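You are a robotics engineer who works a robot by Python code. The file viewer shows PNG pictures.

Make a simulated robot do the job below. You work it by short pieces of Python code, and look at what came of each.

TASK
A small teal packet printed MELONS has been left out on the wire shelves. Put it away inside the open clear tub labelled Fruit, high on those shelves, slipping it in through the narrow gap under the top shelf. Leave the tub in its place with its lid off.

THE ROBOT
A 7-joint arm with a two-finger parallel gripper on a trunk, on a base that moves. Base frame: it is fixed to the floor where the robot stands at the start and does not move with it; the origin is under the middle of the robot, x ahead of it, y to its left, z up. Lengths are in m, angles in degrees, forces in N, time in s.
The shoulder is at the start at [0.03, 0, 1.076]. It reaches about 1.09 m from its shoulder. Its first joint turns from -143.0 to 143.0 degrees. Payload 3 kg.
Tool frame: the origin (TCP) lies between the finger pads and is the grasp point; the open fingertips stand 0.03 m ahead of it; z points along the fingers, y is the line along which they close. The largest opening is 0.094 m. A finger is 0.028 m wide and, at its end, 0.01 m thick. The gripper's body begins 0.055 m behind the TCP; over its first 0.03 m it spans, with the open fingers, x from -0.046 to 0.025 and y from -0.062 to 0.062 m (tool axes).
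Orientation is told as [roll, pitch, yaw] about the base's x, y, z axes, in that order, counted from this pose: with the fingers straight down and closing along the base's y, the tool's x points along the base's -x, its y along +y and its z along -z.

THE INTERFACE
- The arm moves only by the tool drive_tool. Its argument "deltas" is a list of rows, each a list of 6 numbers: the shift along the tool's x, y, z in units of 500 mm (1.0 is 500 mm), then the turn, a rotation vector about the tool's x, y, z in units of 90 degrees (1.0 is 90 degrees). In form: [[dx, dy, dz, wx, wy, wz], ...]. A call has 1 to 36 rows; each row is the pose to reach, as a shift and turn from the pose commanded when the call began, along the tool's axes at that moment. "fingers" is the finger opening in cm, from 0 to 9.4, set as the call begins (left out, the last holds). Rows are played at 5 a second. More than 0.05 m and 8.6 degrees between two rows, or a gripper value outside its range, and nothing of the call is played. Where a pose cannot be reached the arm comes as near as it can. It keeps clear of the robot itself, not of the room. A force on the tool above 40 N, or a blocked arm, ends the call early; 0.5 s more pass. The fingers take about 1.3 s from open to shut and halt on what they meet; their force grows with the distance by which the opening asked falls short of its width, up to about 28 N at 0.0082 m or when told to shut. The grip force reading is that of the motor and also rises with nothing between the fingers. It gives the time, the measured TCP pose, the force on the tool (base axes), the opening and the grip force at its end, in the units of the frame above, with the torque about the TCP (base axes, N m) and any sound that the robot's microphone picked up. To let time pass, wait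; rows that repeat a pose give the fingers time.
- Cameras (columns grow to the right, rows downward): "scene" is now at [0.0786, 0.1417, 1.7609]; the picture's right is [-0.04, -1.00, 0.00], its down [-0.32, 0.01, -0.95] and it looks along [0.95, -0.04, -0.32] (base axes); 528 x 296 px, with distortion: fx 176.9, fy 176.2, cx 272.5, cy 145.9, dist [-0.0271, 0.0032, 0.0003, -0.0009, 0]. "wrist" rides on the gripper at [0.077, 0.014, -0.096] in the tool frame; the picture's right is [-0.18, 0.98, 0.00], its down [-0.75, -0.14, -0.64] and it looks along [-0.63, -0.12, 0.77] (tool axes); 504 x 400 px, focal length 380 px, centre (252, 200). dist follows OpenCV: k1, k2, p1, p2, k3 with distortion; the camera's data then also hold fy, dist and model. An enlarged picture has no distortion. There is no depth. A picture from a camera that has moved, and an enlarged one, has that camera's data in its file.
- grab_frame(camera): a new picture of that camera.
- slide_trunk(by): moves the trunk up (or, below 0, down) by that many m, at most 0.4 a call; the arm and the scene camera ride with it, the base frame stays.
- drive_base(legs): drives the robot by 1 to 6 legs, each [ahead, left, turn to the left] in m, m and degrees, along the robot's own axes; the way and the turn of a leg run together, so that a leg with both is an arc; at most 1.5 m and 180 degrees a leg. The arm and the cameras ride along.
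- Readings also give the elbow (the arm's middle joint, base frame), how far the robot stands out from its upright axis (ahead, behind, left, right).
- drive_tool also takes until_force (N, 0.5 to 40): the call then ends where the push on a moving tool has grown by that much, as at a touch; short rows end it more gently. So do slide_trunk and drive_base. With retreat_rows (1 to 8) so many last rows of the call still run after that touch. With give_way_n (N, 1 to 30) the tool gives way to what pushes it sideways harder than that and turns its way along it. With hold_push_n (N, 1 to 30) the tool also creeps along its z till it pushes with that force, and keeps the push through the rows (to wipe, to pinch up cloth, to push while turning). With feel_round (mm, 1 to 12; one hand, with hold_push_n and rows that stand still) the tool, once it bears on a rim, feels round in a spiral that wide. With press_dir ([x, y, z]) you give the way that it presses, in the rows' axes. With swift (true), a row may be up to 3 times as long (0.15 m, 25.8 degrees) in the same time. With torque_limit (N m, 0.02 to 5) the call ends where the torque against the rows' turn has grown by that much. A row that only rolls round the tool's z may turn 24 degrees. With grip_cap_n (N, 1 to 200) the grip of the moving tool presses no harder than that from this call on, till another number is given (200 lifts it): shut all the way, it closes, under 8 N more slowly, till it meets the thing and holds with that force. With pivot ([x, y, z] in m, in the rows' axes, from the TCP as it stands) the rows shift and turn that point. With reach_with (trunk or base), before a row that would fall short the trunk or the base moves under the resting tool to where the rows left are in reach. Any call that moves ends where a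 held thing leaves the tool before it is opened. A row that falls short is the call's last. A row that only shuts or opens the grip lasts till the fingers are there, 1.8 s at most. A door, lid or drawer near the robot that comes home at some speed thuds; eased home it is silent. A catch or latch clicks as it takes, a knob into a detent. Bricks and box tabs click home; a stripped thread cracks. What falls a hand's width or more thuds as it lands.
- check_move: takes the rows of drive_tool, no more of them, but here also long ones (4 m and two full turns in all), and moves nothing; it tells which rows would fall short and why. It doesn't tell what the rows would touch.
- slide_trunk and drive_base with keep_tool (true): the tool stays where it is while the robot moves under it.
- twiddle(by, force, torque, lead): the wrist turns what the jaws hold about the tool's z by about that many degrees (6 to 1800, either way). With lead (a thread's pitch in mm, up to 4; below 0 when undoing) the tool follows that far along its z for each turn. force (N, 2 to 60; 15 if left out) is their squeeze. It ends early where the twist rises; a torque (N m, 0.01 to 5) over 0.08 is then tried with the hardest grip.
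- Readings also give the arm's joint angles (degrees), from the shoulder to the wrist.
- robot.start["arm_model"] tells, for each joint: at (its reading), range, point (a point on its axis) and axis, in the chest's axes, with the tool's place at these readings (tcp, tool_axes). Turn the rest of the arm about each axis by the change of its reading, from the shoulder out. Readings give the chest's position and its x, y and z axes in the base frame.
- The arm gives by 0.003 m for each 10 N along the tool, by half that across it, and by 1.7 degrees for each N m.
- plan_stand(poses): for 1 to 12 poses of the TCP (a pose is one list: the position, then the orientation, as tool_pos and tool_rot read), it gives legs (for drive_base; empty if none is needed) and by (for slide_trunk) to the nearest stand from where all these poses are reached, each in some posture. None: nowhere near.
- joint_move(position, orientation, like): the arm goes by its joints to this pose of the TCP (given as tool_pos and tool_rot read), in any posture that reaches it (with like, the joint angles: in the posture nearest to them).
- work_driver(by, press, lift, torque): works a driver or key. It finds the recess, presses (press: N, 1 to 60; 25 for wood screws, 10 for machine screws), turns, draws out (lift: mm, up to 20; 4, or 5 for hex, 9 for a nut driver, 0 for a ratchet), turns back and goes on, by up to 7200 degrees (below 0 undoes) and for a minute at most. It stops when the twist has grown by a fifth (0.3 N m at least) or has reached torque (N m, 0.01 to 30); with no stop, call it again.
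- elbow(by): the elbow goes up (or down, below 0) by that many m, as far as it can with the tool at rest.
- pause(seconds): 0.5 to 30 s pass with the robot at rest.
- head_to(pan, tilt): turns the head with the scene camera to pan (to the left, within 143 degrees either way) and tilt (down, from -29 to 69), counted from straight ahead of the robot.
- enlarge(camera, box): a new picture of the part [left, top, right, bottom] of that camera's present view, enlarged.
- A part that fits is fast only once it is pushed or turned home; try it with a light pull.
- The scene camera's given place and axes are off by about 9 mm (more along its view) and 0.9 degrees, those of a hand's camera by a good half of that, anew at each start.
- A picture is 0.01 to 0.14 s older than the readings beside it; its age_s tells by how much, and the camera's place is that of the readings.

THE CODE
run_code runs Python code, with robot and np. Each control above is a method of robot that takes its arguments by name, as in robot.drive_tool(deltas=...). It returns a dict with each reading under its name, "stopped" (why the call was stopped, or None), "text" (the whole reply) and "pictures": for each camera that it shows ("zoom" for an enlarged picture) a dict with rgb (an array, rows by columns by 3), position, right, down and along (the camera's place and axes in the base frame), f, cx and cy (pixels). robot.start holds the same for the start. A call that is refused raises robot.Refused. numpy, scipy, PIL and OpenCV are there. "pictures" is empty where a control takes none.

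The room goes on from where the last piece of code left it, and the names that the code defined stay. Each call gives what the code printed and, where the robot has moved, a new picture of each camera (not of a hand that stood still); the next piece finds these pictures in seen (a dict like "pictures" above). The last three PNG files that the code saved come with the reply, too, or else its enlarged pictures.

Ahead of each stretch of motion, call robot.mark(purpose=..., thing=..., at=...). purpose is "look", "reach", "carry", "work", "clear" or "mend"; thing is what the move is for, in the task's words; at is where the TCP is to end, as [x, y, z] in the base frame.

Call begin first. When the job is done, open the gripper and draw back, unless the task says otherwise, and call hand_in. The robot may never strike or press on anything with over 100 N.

Request:
begin()

```text
The code runs in /workdir/runs/start0.
time: 0.0
tool_pos: [0.3783, 0.4007, 0.9977]
tool_rot: [-0.1, 0.1, 0.0]
ft_force: [0.0, -0.5, 0.4]
wrist_torque: [0.02, -0.06, -0.04]
opening: 0.094
gripper_force: 0.1
joint angles: [-52.9, 15.3, 4.7, 23.1, -9.9, 13.9, 53.5]
elbow: [0.2966, 0.2868, 1.421]
trunk travel left (down, up): [-0.168, 0.222]
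robot x, y, heading: [-0.0036, -0.0002, -0.1]
stands out: [0.444, 0.265, 0.467, 0.235]
chest position: [0.0025, 0.0039, 1.1605]
chest axes: [[1.0, 0.0, -0.0018], [0.0, 1.0, -0.0033], [0.0018, 0.0033, 1.0]]
head pan, tilt: [-2.2, 18.4]
at 0 s; pictures: scene, wrist
```

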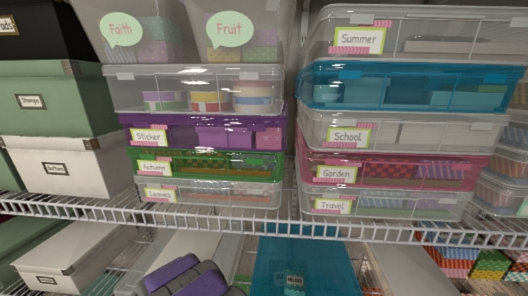

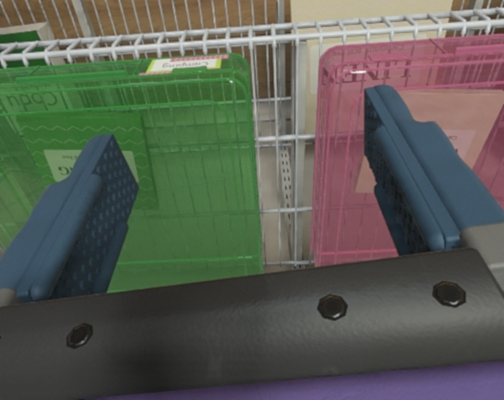

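```python
print({k:v for k,v in robot.start.items() if k not in('pictures',)})
for k,p in robot.start['pictures'].items():
    print(k,{a:b for a,b in p.items() if a!='rgb'})
from PIL import Image
def save(p,name,s=1):
    im=Image.fromarray(np.asarray(p['rgb']).astype('uint8'))
    if s!=1: im=im.resize((int(im.width*s),int(im.height*s)),Image.LANCZOS)
    im.save(name)
r=robot.enlarge(camera='scene',box=[0,0,528,296]); print(r['text']); print(r['pictures']['zoom']['rgb'].shape)
save(robot.start['pictures']['scene'],'s.png',3)
```

```text
{'stopped': None, 'text': 'time: 0.0\ntool_pos: [0.3783, 0.4007, 0.9977]\ntool_rot: [-0.1, 0.1, 0.0]\nft_force: [0.0, -0.5, 0.4]\nwrist_torque: [0.02, -0.06, -0.04]\nopening: 0.094\ngripper_force: 0.1\njoint angles: [-52.9, 15.3, 4.7, 23.1, -9.9, 13.9, 53.5]\nelbow: [0.2966, 0.2868, 1.421]\ntrunk travel left (down, up): [-0.168, 0.222]\nrobot x, y, heading: [-0.0036, -0.0002, -0.1]\nstands out: [0.444, 0.265, 0.467, 0.235]\nchest position: [0.0025, 0.0039, 1.1605]\nchest axes: [[1.0, 0.0, -0.0018], [0.0, 1.0, -0.0033], [0.0018, 0.0033, 1.0]]\nhead pan, tilt: [-2.2, 18.4]', 'time': 0.0, 'tool_pos': [0.3783, 0.4007, 0.9977], 'tool_rot': [-0.1, 0.1, 0.0], 'ft_force': [0.0, -0.5, 0.4], 'wrist_torque': [0.02, -0.06, -0.04], 'opening': 0.094, 'gripper_force': 0.1, 'joint angles': [-52.9, 15.3, 4.7, 23.1, -9.9, 13.9, 53.5], 'elbow': [0.2966, 0.2868, 1.421], 'trunk travel left (down, up)': [-0.168, 0.222], 'robot x, y, heading': [-0.0036, -0.0002, -0.1], 'stands out': [0.444, 0.265, 0.467, 0.235], 'chest position': [0.0025, 0.0039, 1.1605], 'chest axes': [[1.0, 0.0, -0.0018], [0.0, 1.0, -0.0033], [0.0018, 0.0033, 1.0]], 'head pan, tilt': [-2.2, 18.4], 'arm_model': {'at': [-52.94, 15.3, 4.74, 23.1, -9.87, 13.87, 53.5], 'range': [[-141.0, 141.0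], [-24.0, 37.0], [-36.0, 36.0], [-17.0, 37.0], [-164.0, 164.0], [-39.0, 39.0], [-172.0, 172.0]], 'point': [[0.028, -0.0035, -0.0841], [0.0594, 0.0378, 0.1256], [0.1226, 0.1121, 0.2207], [0.2941, 0.2838, 0.26], [0.3211, 0.3205, 0.2093], [0.3743, 0.3926, 0.0378], [0.3744, 0.3929, -0.0222]], 'axis': [[0.0018, 0.0033, -1.0], [-2.394, 1.8079, 0.0015], [0.8416, 1.1156, -1.4307], [-2.8639, 2.7539, 0.4627], [0.3971, 0.5379, -0.7436], [-2.4113, 1.7848, 0.0034], [0.0027, 0.0056, -1.0]], 'slides': [False, False, False, False, False, False, False], 'tcp': [0.3748, 0.3937, -0.1572], 'tool_axes': [[-1.0, 0.0002, -0.0027], [0.0001, 1.0, 0.0056], [0.0027, 0.0056, -1.0]]}}
scene {'position': array([0.0786, 0.1417, 1.7609]), 'right': array([-0.0382, -0.9993,  0.0033]), 'down': array([-0.318 ,  0.009 , -0.9481]), 'along': array([ 0.9473, -0.0373, -0.3181]), 'f': 176.9, 'cx': 272.5, 'cy': 145.9, 'fy': 176.2, 'dist': array([-0.0271,  0.0032,  0.0003, -0.0009,  0.    ]), 'model': 'radial', 'age_s': 0.068}
wrist {'position': array([0.3016, 0.4145, 1.095 ]), 'right': array([ 0.1833,  0.9831, -0.0018]), 'down': array([ 0.7542, -0.1395,  0.6416]), 'along': array([ 0.6305, -0.119 , -0.767 ]), 'f': 379.5, 'cx': 252.0, 'cy': 200.0, 'age_s': 0.087}
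0.94 times; it has an f, cx and cy of its own
(296, 528, 3)
at 0 s; pictures: s.png
```

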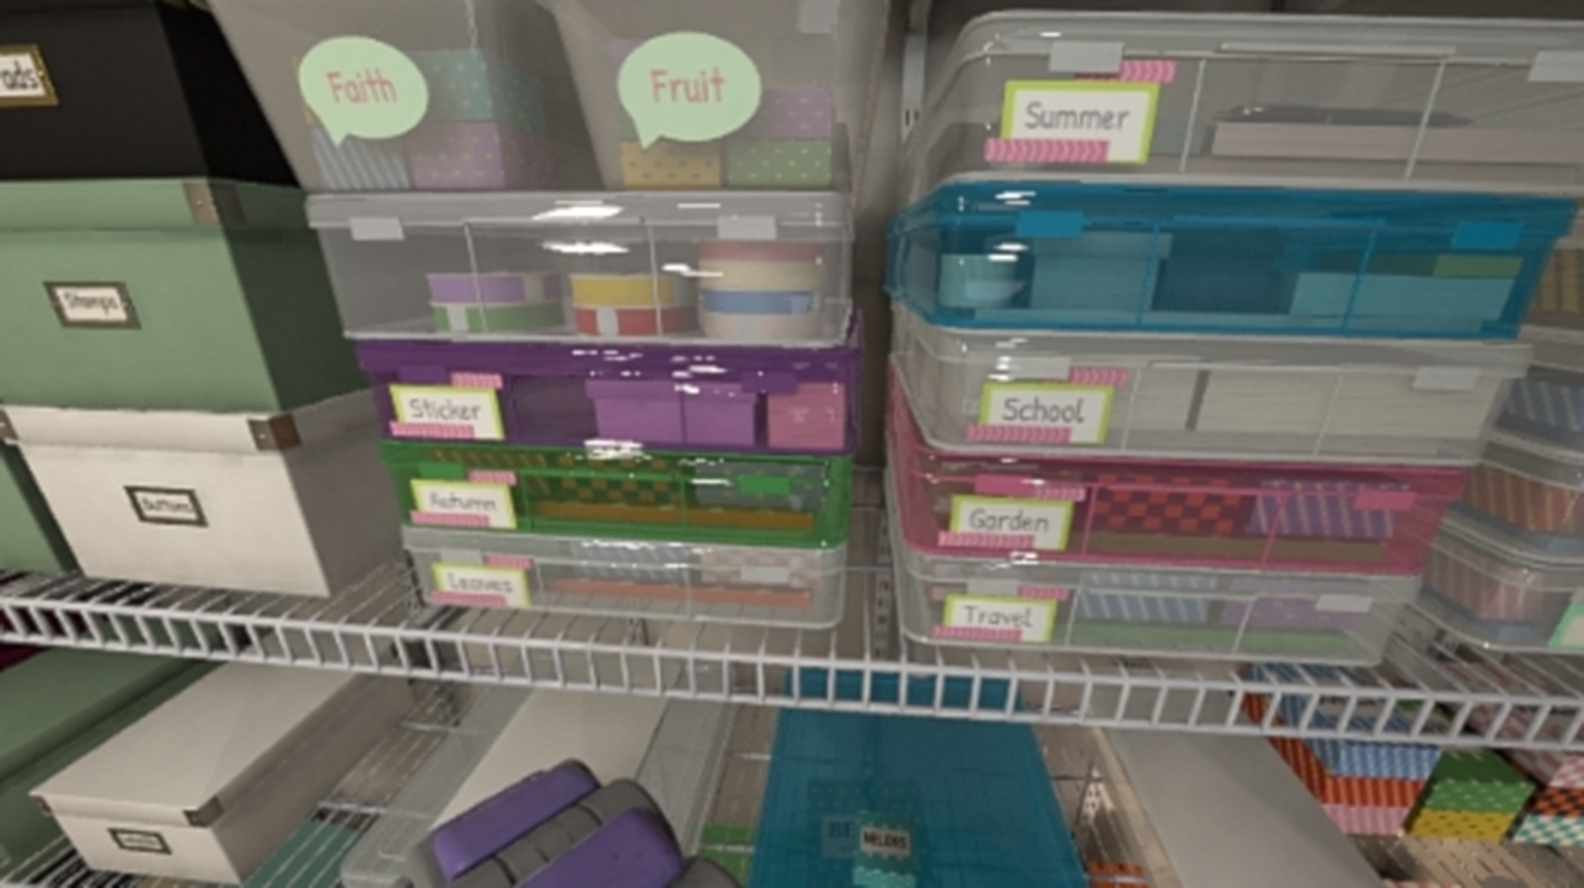

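```python
P0=robot.start['pictures']['scene']
z=robot.enlarge(camera='scene',box=[250,246,338,296]); Z0=z['pictures']['zoom']; save(Z0,'z0.png',2)
robot.mark(purpose='look',thing='MELONS packet',at=[0.3783,0.4007,0.9977])
r=robot.head_to(pan=-5,tilt=50); print(r['text'])
P1=robot.grab_frame(camera='scene')['pictures']['scene']; save(P1,'s.png',3)
print({a:b for a,b in P1.items() if a!='rgb'})
```

```text
time: 1.4
tool_pos: [0.3782, 0.4008, 0.998]
tool_rot: [-0.1, 0.1, 0.0]
ft_force: [-0.7, 0.5, 0.2]
wrist_torque: [0.0, 0.0, -0.02]
opening: 0.094
gripper_force: 0.1
joint angles: [-53.0, 15.3, 4.8, 23.1, -9.8, 13.9, 53.5]
elbow: [0.2969, 0.29, 1.4214]
trunk travel left (down, up): [-0.168, 0.222]
robot x, y, heading: [-0.0036, -0.0002, -0.1]
stands out: [0.444, 0.265, 0.467, 0.235]
chest position: [0.0025, 0.0039, 1.1605]
chest axes: [[1.0, 0.0, -0.0018], [0.0, 1.0, -0.0033], [0.0018, 0.0033, 1.0]]
head pan, tilt: [-5.1, 50.1]
{'position': array([0.0579, 0.138 , 1.707 ]), 'right': array([-0.0888, -0.996 ,  0.0034]), 'down': array([-0.7652,  0.066 , -0.6404]), 'along': array([ 0.6376, -0.0595, -0.768 ]), 'f': 176.9, 'cx': 272.5, 'cy': 145.9, 'fy': 176.2, 'dist': array([-0.0271,  0.0032,  0.0003, -0.0009,  0.    ]), 'model': 'radial', 'age_s': 0.065}
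at 1 s; pictures: scene, wrist, z0.png, s.png
```

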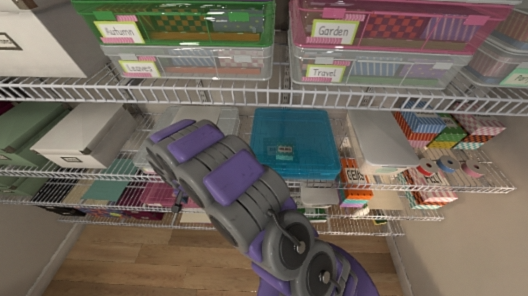

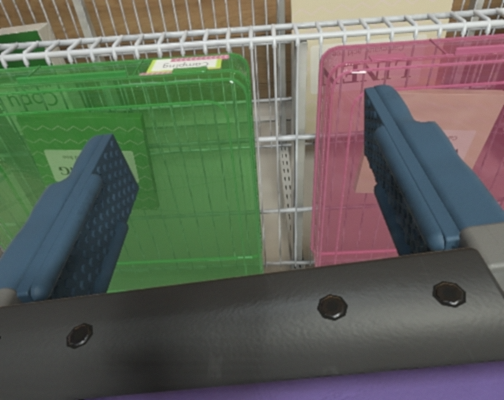

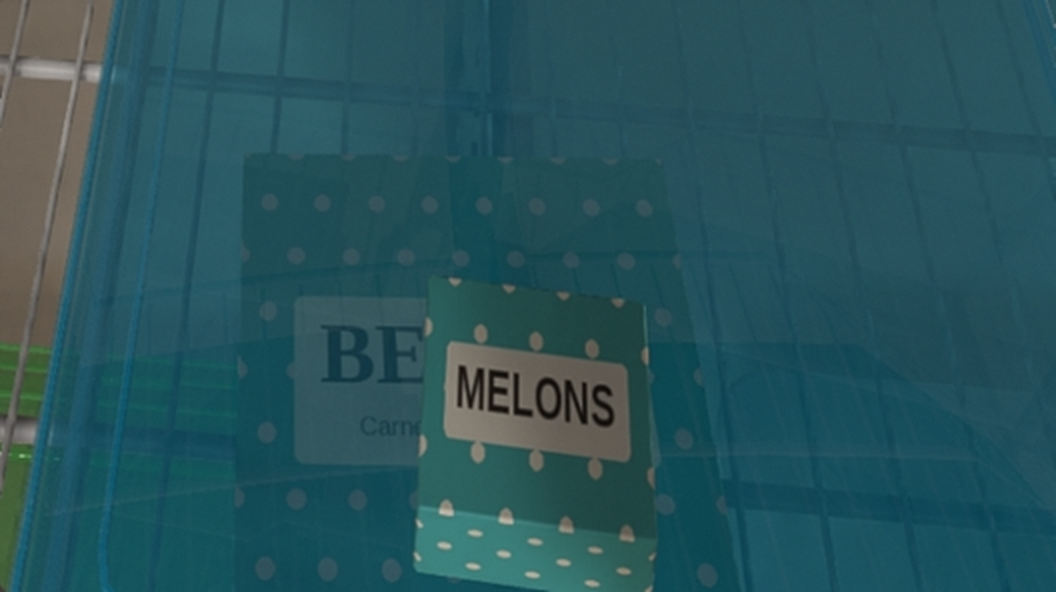

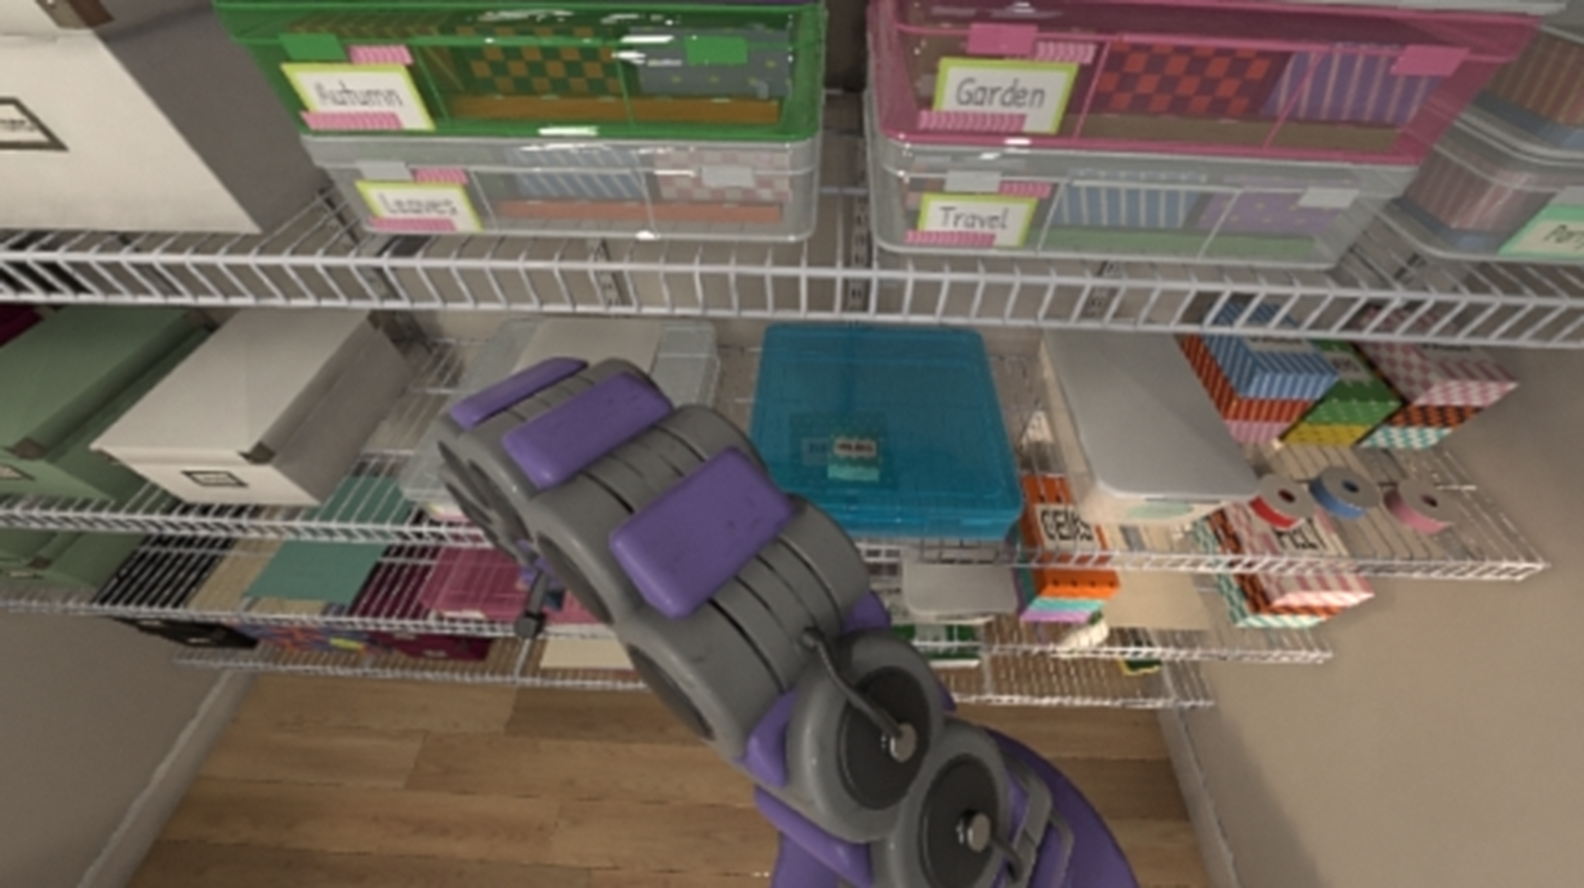

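```python
def zoom(box,cam='scene'):
    return robot.enlarge(camera=cam,box=box)['pictures']['zoom']
Z1=zoom([241,127,329,177]); save(Z1,'z1.png',2)
Z1b=zoom([200,70,376,169])
Z1c=zoom([240,140,416,239])
def tiles():
    T={}
    for i in range(3):
        for j in range(3):
            T[(i,j)]=zoom([176*j,int(98.67*i),176*(j+1),int(98.67*i)+99 if i<2 else 296])
    return T
T1=tiles()
robot.mark(purpose='look',thing='Fruit tub',at=[0.3783,0.4007,0.9977])
r=robot.head_to(pan=5,tilt=-8); 
P2=robot.grab_frame(camera='scene')['pictures']['scene']; save(P2,'s.png',3)
print({a:b for a,b in P2.items() if a!='rgb'})
print({a:b for a,b in Z1.items() if a!='rgb'})
```

```text
{'position': array([0.0713, 0.1543, 1.8087]), 'right': array([ 0.0855, -0.9963,  0.0031]), 'down': array([ 0.136 ,  0.0086, -0.9907]), 'along': array([0.987 , 0.0851, 0.1362]), 'f': 176.9, 'cx': 272.5, 'cy': 145.9, 'fy': 176.2, 'dist': array([-0.0271,  0.0032,  0.0003, -0.0009,  0.    ]), 'model': 'radial', 'age_s': 0.094}
{'position': array([0.0579, 0.138 , 1.707 ]), 'right': array([-0.0888, -0.996 ,  0.0034]), 'down': array([-0.7652,  0.066 , -0.6404]), 'along': array([ 0.6376, -0.0595, -0.768 ]), 'f': 1040.6, 'cx': 189.7, 'cy': 111.9, 'age_s': 0.065}
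at 3 s; pictures: scene, wrist, z1.png, s.png
```

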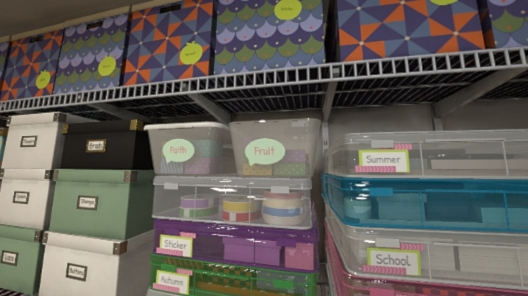

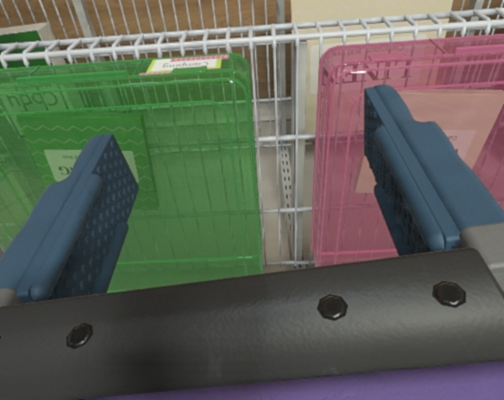

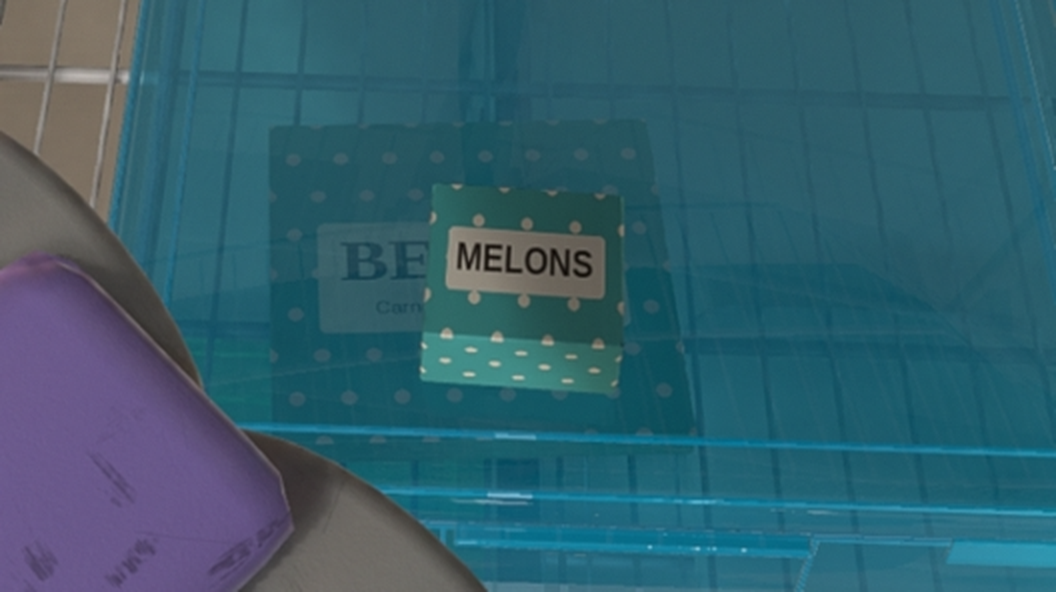

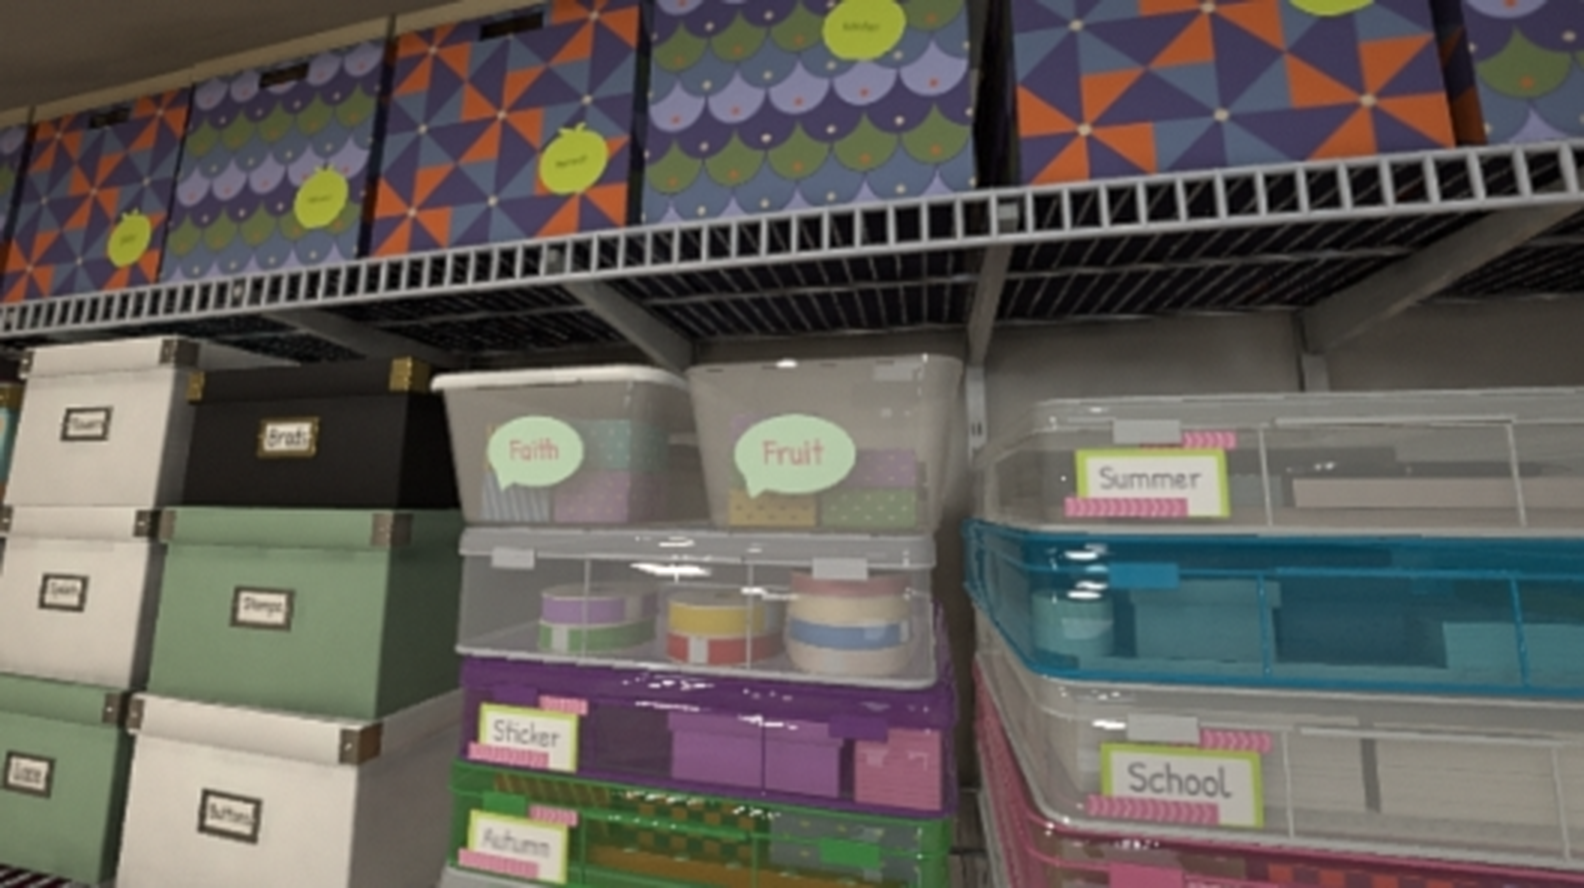

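```python
T2=tiles()
Z2=zoom([210,105,346,181]); save(Z2,'z2.png',3)
Z2b=zoom([200,55,346,137]); save(Z2b,'z2b.png',3)
for p in (Z2,Z2b): print({a:b for a,b in p.items() if a!='rgb'})
```

```text
{'position': array([0.0713, 0.1543, 1.8087]), 'right': array([ 0.0855, -0.9963,  0.0031]), 'down': array([ 0.136 ,  0.0086, -0.9907]), 'along': array([0.987 , 0.0851, 0.1362]), 'f': 682.2, 'cx': 241.9, 'cy': 159.4, 'age_s': 0.094}
{'position': array([0.0713, 0.1543, 1.8087]), 'right': array([ 0.0855, -0.9963,  0.0031]), 'down': array([ 0.136 ,  0.0086, -0.9907]), 'along': array([0.987 , 0.0851, 0.1362]), 'f': 627.5, 'cx': 261.6, 'cy': 327.6, 'age_s': 0.094}
at 3 s; pictures: z2.png, z2b.png
```

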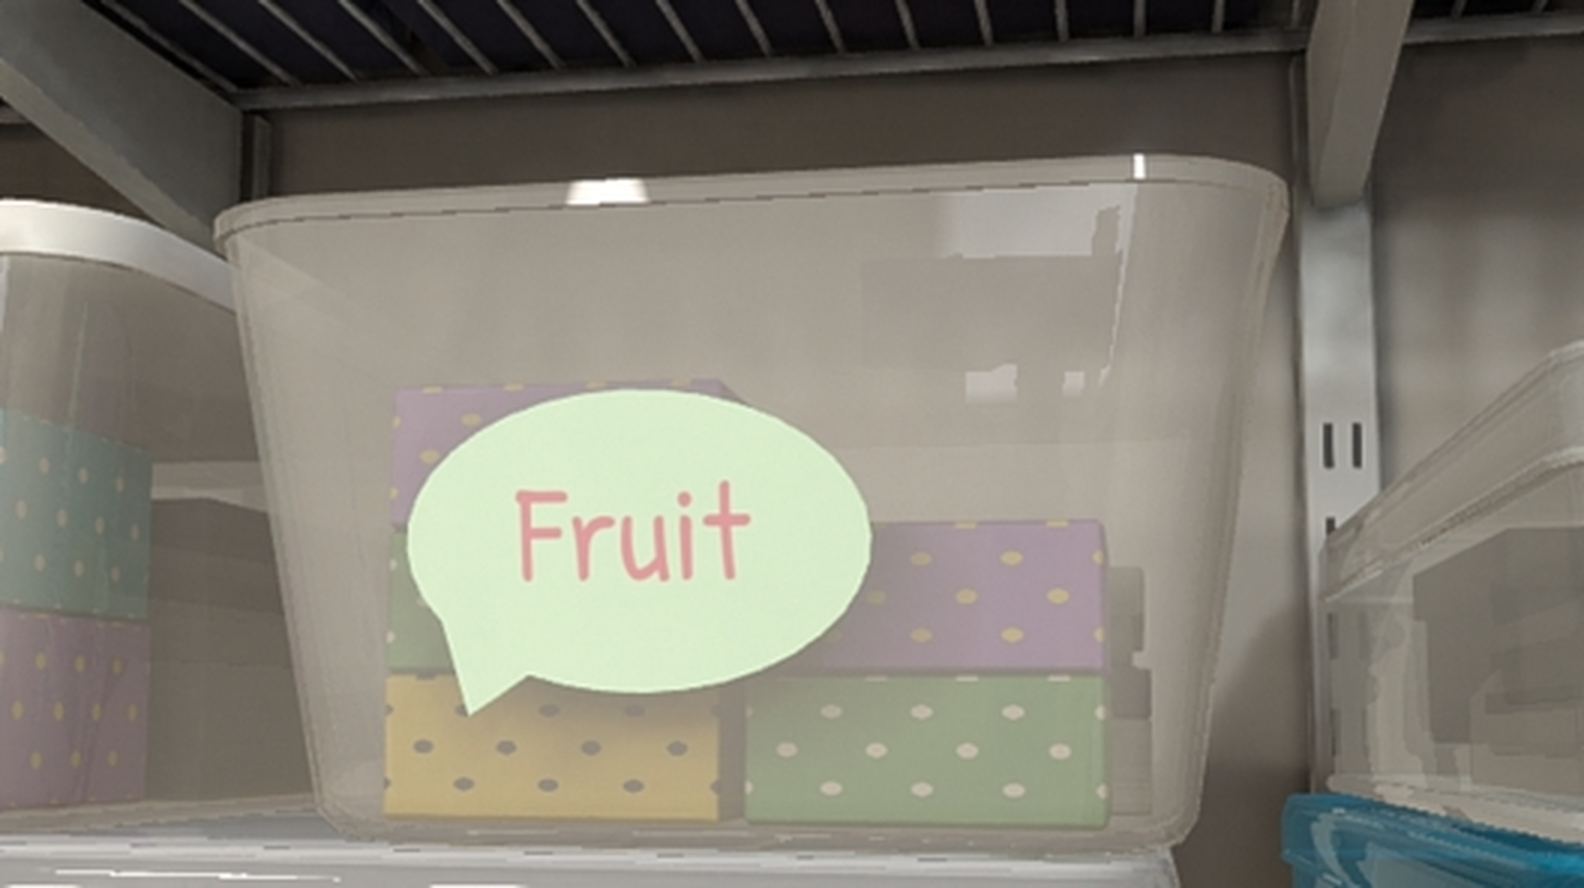

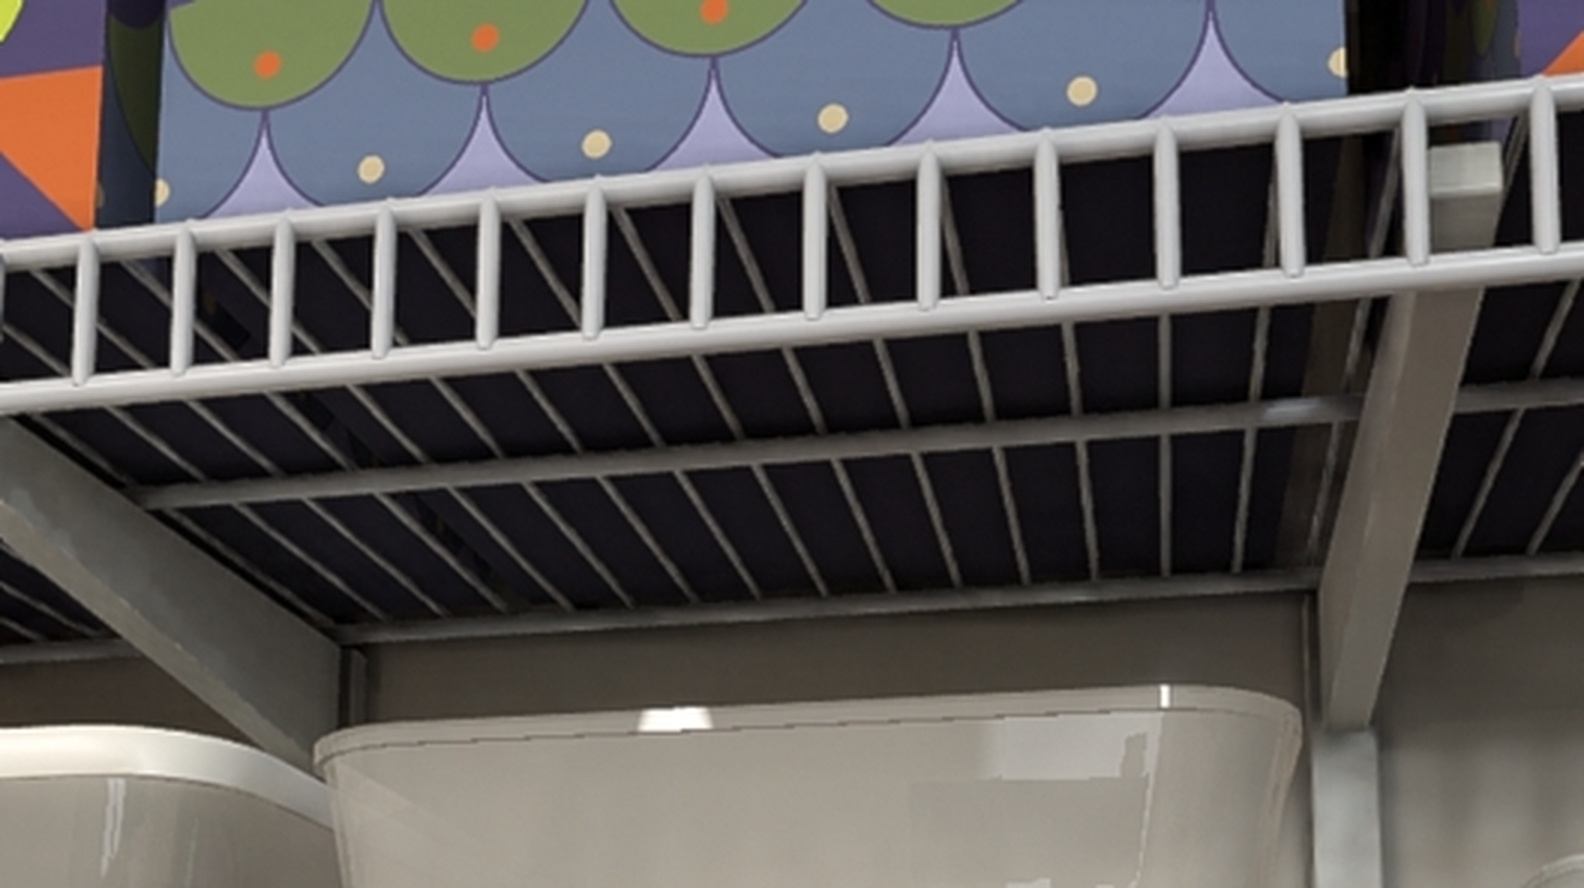

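```python
import cv2
from scipy.spatial.transform import Rotation as Rot
def ray(p,u,v):
    if 'dist' in p:
        K=np.array([[p['f'],0,p['cx']],[0,p['fy'],p['cy']],[0,0,1]])
        x,y=cv2.undistortPoints(np.array([[[u,v]]],float),K,np.array(p['dist']))[0,0]
    else: x=(u-p['cx'])/p['f']; y=(v-p['cy'])/p['f']
    d=x*np.array(p['right'])+y*np.array(p['down'])+np.array(p['along'])
    return np.array(p['position']),d/np.linalg.norm(d)
def tri(*obs):
    A=np.zeros((3,3));b=np.zeros(3);L=[]
    for p,u,v in obs:
        o,d=ray(p,u,v);M=np.eye(3)-np.outer(d,d);A+=M;b+=M@o;L.append((M,o))
    X=np.linalg.solve(A,b);return X.round(4),[round(float(np.linalg.norm(M@(X-o))),4) for M,o in L]
def hit(p,u,v,ax,val):
    o,d=ray(p,u,v);return (o+d*(val-o[ax])/d[ax]).round(4)
def proj(p,X):
    d=np.array(X)-p['position'];x=d@p['right']/(d@p['along']);y=d@p['down']/(d@p['along'])
    if 'dist' in p:
        k1,k2,p1,p2,k3=p['dist'];r2=x*x+y*y;c=1+k1*r2+k2*r2*r2
        x,y=x*c+2*p1*x*y+p2*(r2+2*x*x),y*c+p1*(r2+2*y*y)+2*p2*x*y
    return np.array([p['cx']+p['f']*x,p['cy']+p.get('fy',p['f'])*y])
print('label tail',tri((P0,645/3,148/3),(Z2,470/3,714/3)))
print('purple corner',tri((P0,833/3,87/3),(Z2,1103/3,520/3)))
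for a,b in [((430,277),(434,184)),((644,302),(622,196)),((418,505),(423,333)),((656,535),(623,347)),((414,571),(420,380))]:
    print('pk',tri((Z0,a[0]/2,a[1]/2),(Z1,b[0]/2,b[1]/2)))
for x in (0.45,0.47,0.5,0.53):
    a=hit(Z2b,85/3,392/3,0,x);b=hit(Z2b,1547/3,262/3,0,x);print(x,a,b,(a-b)[1]/13)
save(T1[(0,1)],'a.png',3);save(T1[(1,1)],'b.png',3)
```

```text
label tail (array([0.3823, 0.2192, 1.8158]), [0.0011, 0.0011])
purple corner (array([0.3864, 0.1229, 1.8454]), [0.0006, 0.0006])
pk (array([0.4321, 0.0885, 1.2719]), [0.0005, 0.0005])
pk (array([0.428 , 0.0358, 1.2663]), [0.0003, 0.0003])
pk (array([0.3807, 0.0969, 1.2726]), [0.0005, 0.0005])
pk (array([0.3781, 0.0436, 1.2638]), [0.0003, 0.0003])
pk (array([0.3776, 0.0977, 1.2559]), [0.0005, 0.0005])
0.45 [0.45   0.3422 1.9938] [0.45   0.0287 2.0106] 0.024115384615384615
0.47 [0.47   0.3521 2.0035] [0.47   0.0221 2.0212] 0.025384615384615387
0.5 [0.5    0.367  2.0182] [0.5    0.0121 2.0372] 0.027299999999999998
0.53 [0.53   0.3819 2.0329] [0.53   0.0022 2.0532] 0.02920769230769231
at 3 s; pictures: a.png, b.png
```

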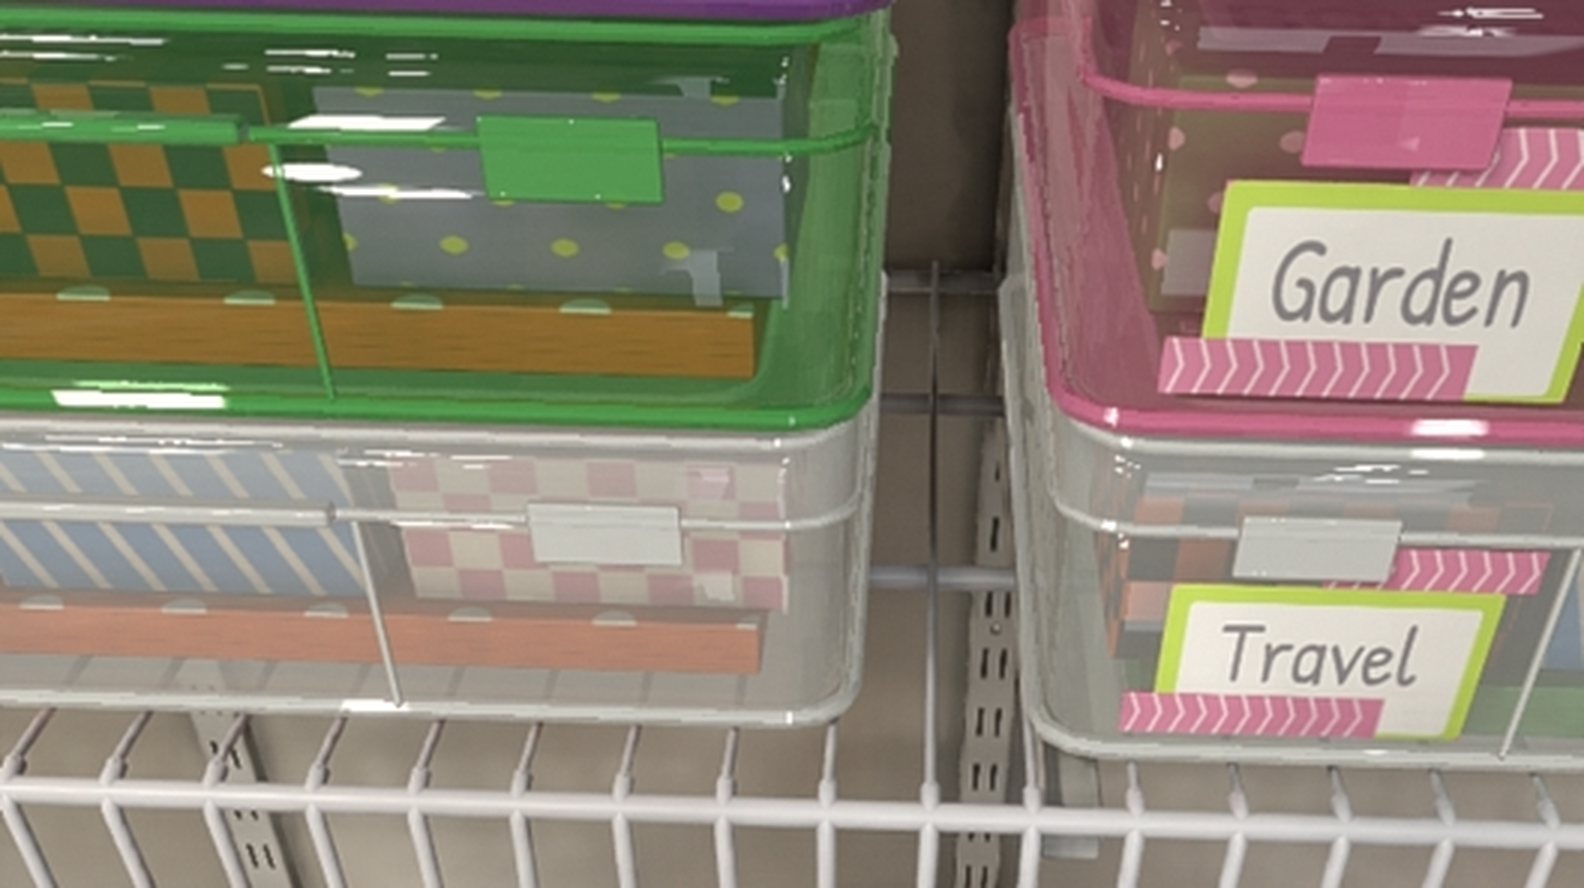

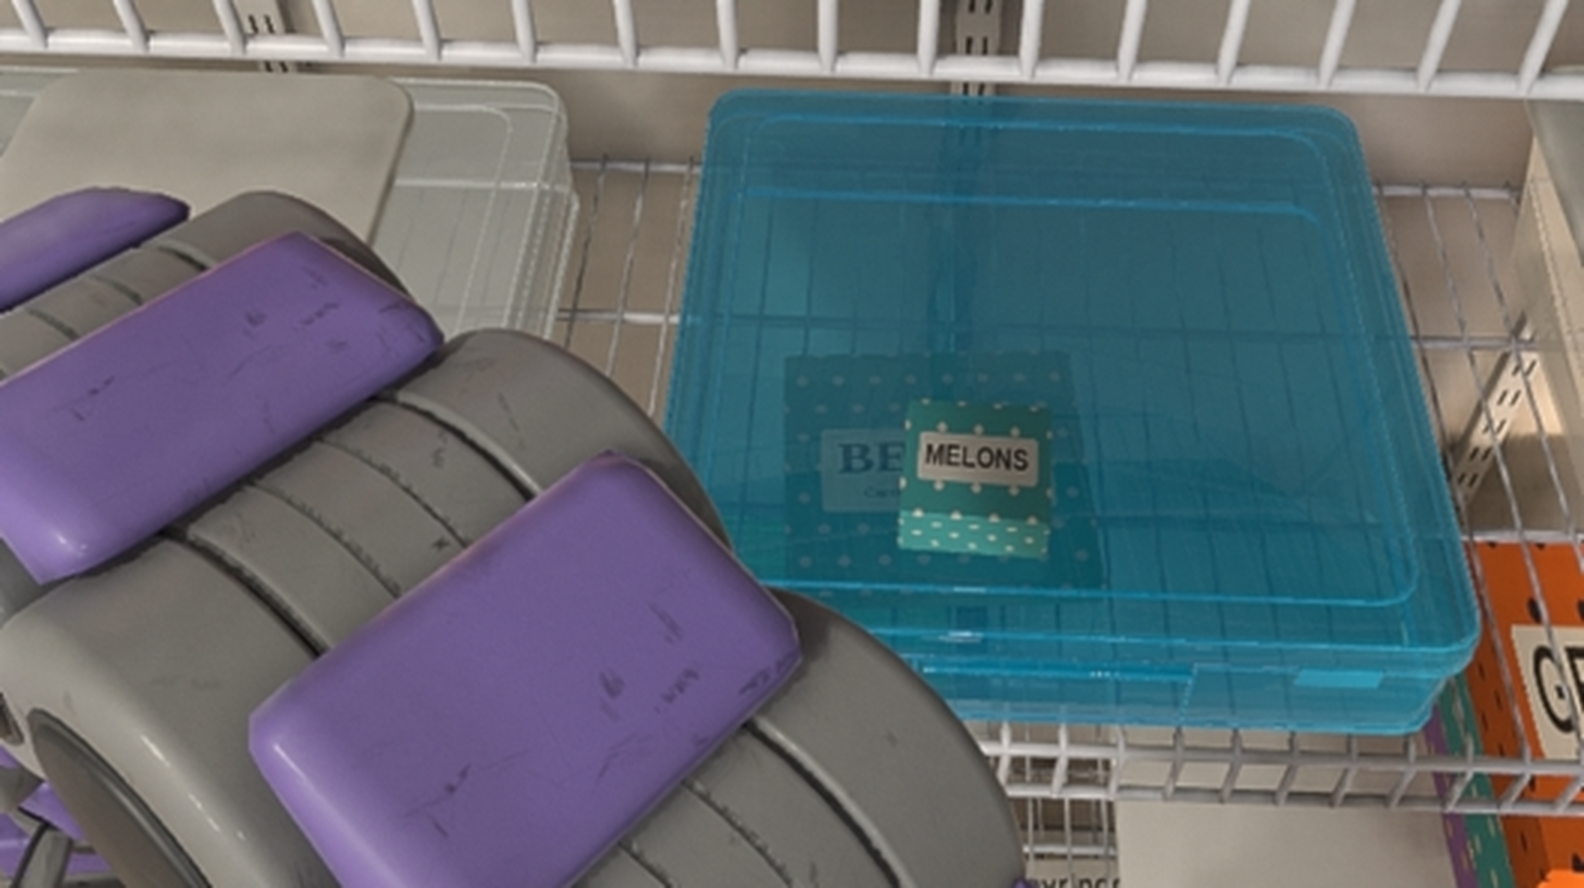

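```python
W0=robot.grab_frame(camera='wrist')['pictures']['wrist']; save(W0,'w.png',3)
save(T1[(2,1)],'a.png',3);save(T1[(1,0)],'b.png',3)
for pose in ([0.54,0.06,1.17,0,-90,0],[0.54,0.06,1.17,0,-70,0],[0.54,0.06,1.17,180,-110,0],[0.54,0.06,1.17,0,-45,0],[0.56,0.17,1.96,0,-90,0],[0.56,0.17,1.96,0,-70,0],[0.40,0.17,1.96,0,-90,0]):
    try: print(pose,robot.plan_stand(poses=[pose])['text'])
    except Exception as e: print(pose,e)
```

```text
[0.54, 0.06, 1.17, 0, -90, 0] legs: []
by: 0.2
[0.54, 0.06, 1.17, 0, -70, 0] legs: [[-0.075, 0.0, 0.0]]
by: 0.0
[0.54, 0.06, 1.17, 180, -110, 0] legs: None
by: None
[0.54, 0.06, 1.17, 0, -45, 0] legs: []
by: 0.0
[0.56, 0.17, 1.96, 0, -90, 0] legs: [[0.075, 0.075, 0.0]]
by: 0.2
[0.56, 0.17, 1.96, 0, -70, 0] legs: [[0.075, 0.075, 0.0]]
by: 0.2
[0.4, 0.17, 1.96, 0, -90, 0] legs: [[0.0, 0.15, 0.0]]
by: 0.2
at 3 s; pictures: scene, wrist, w.png, a.png, b.png
```

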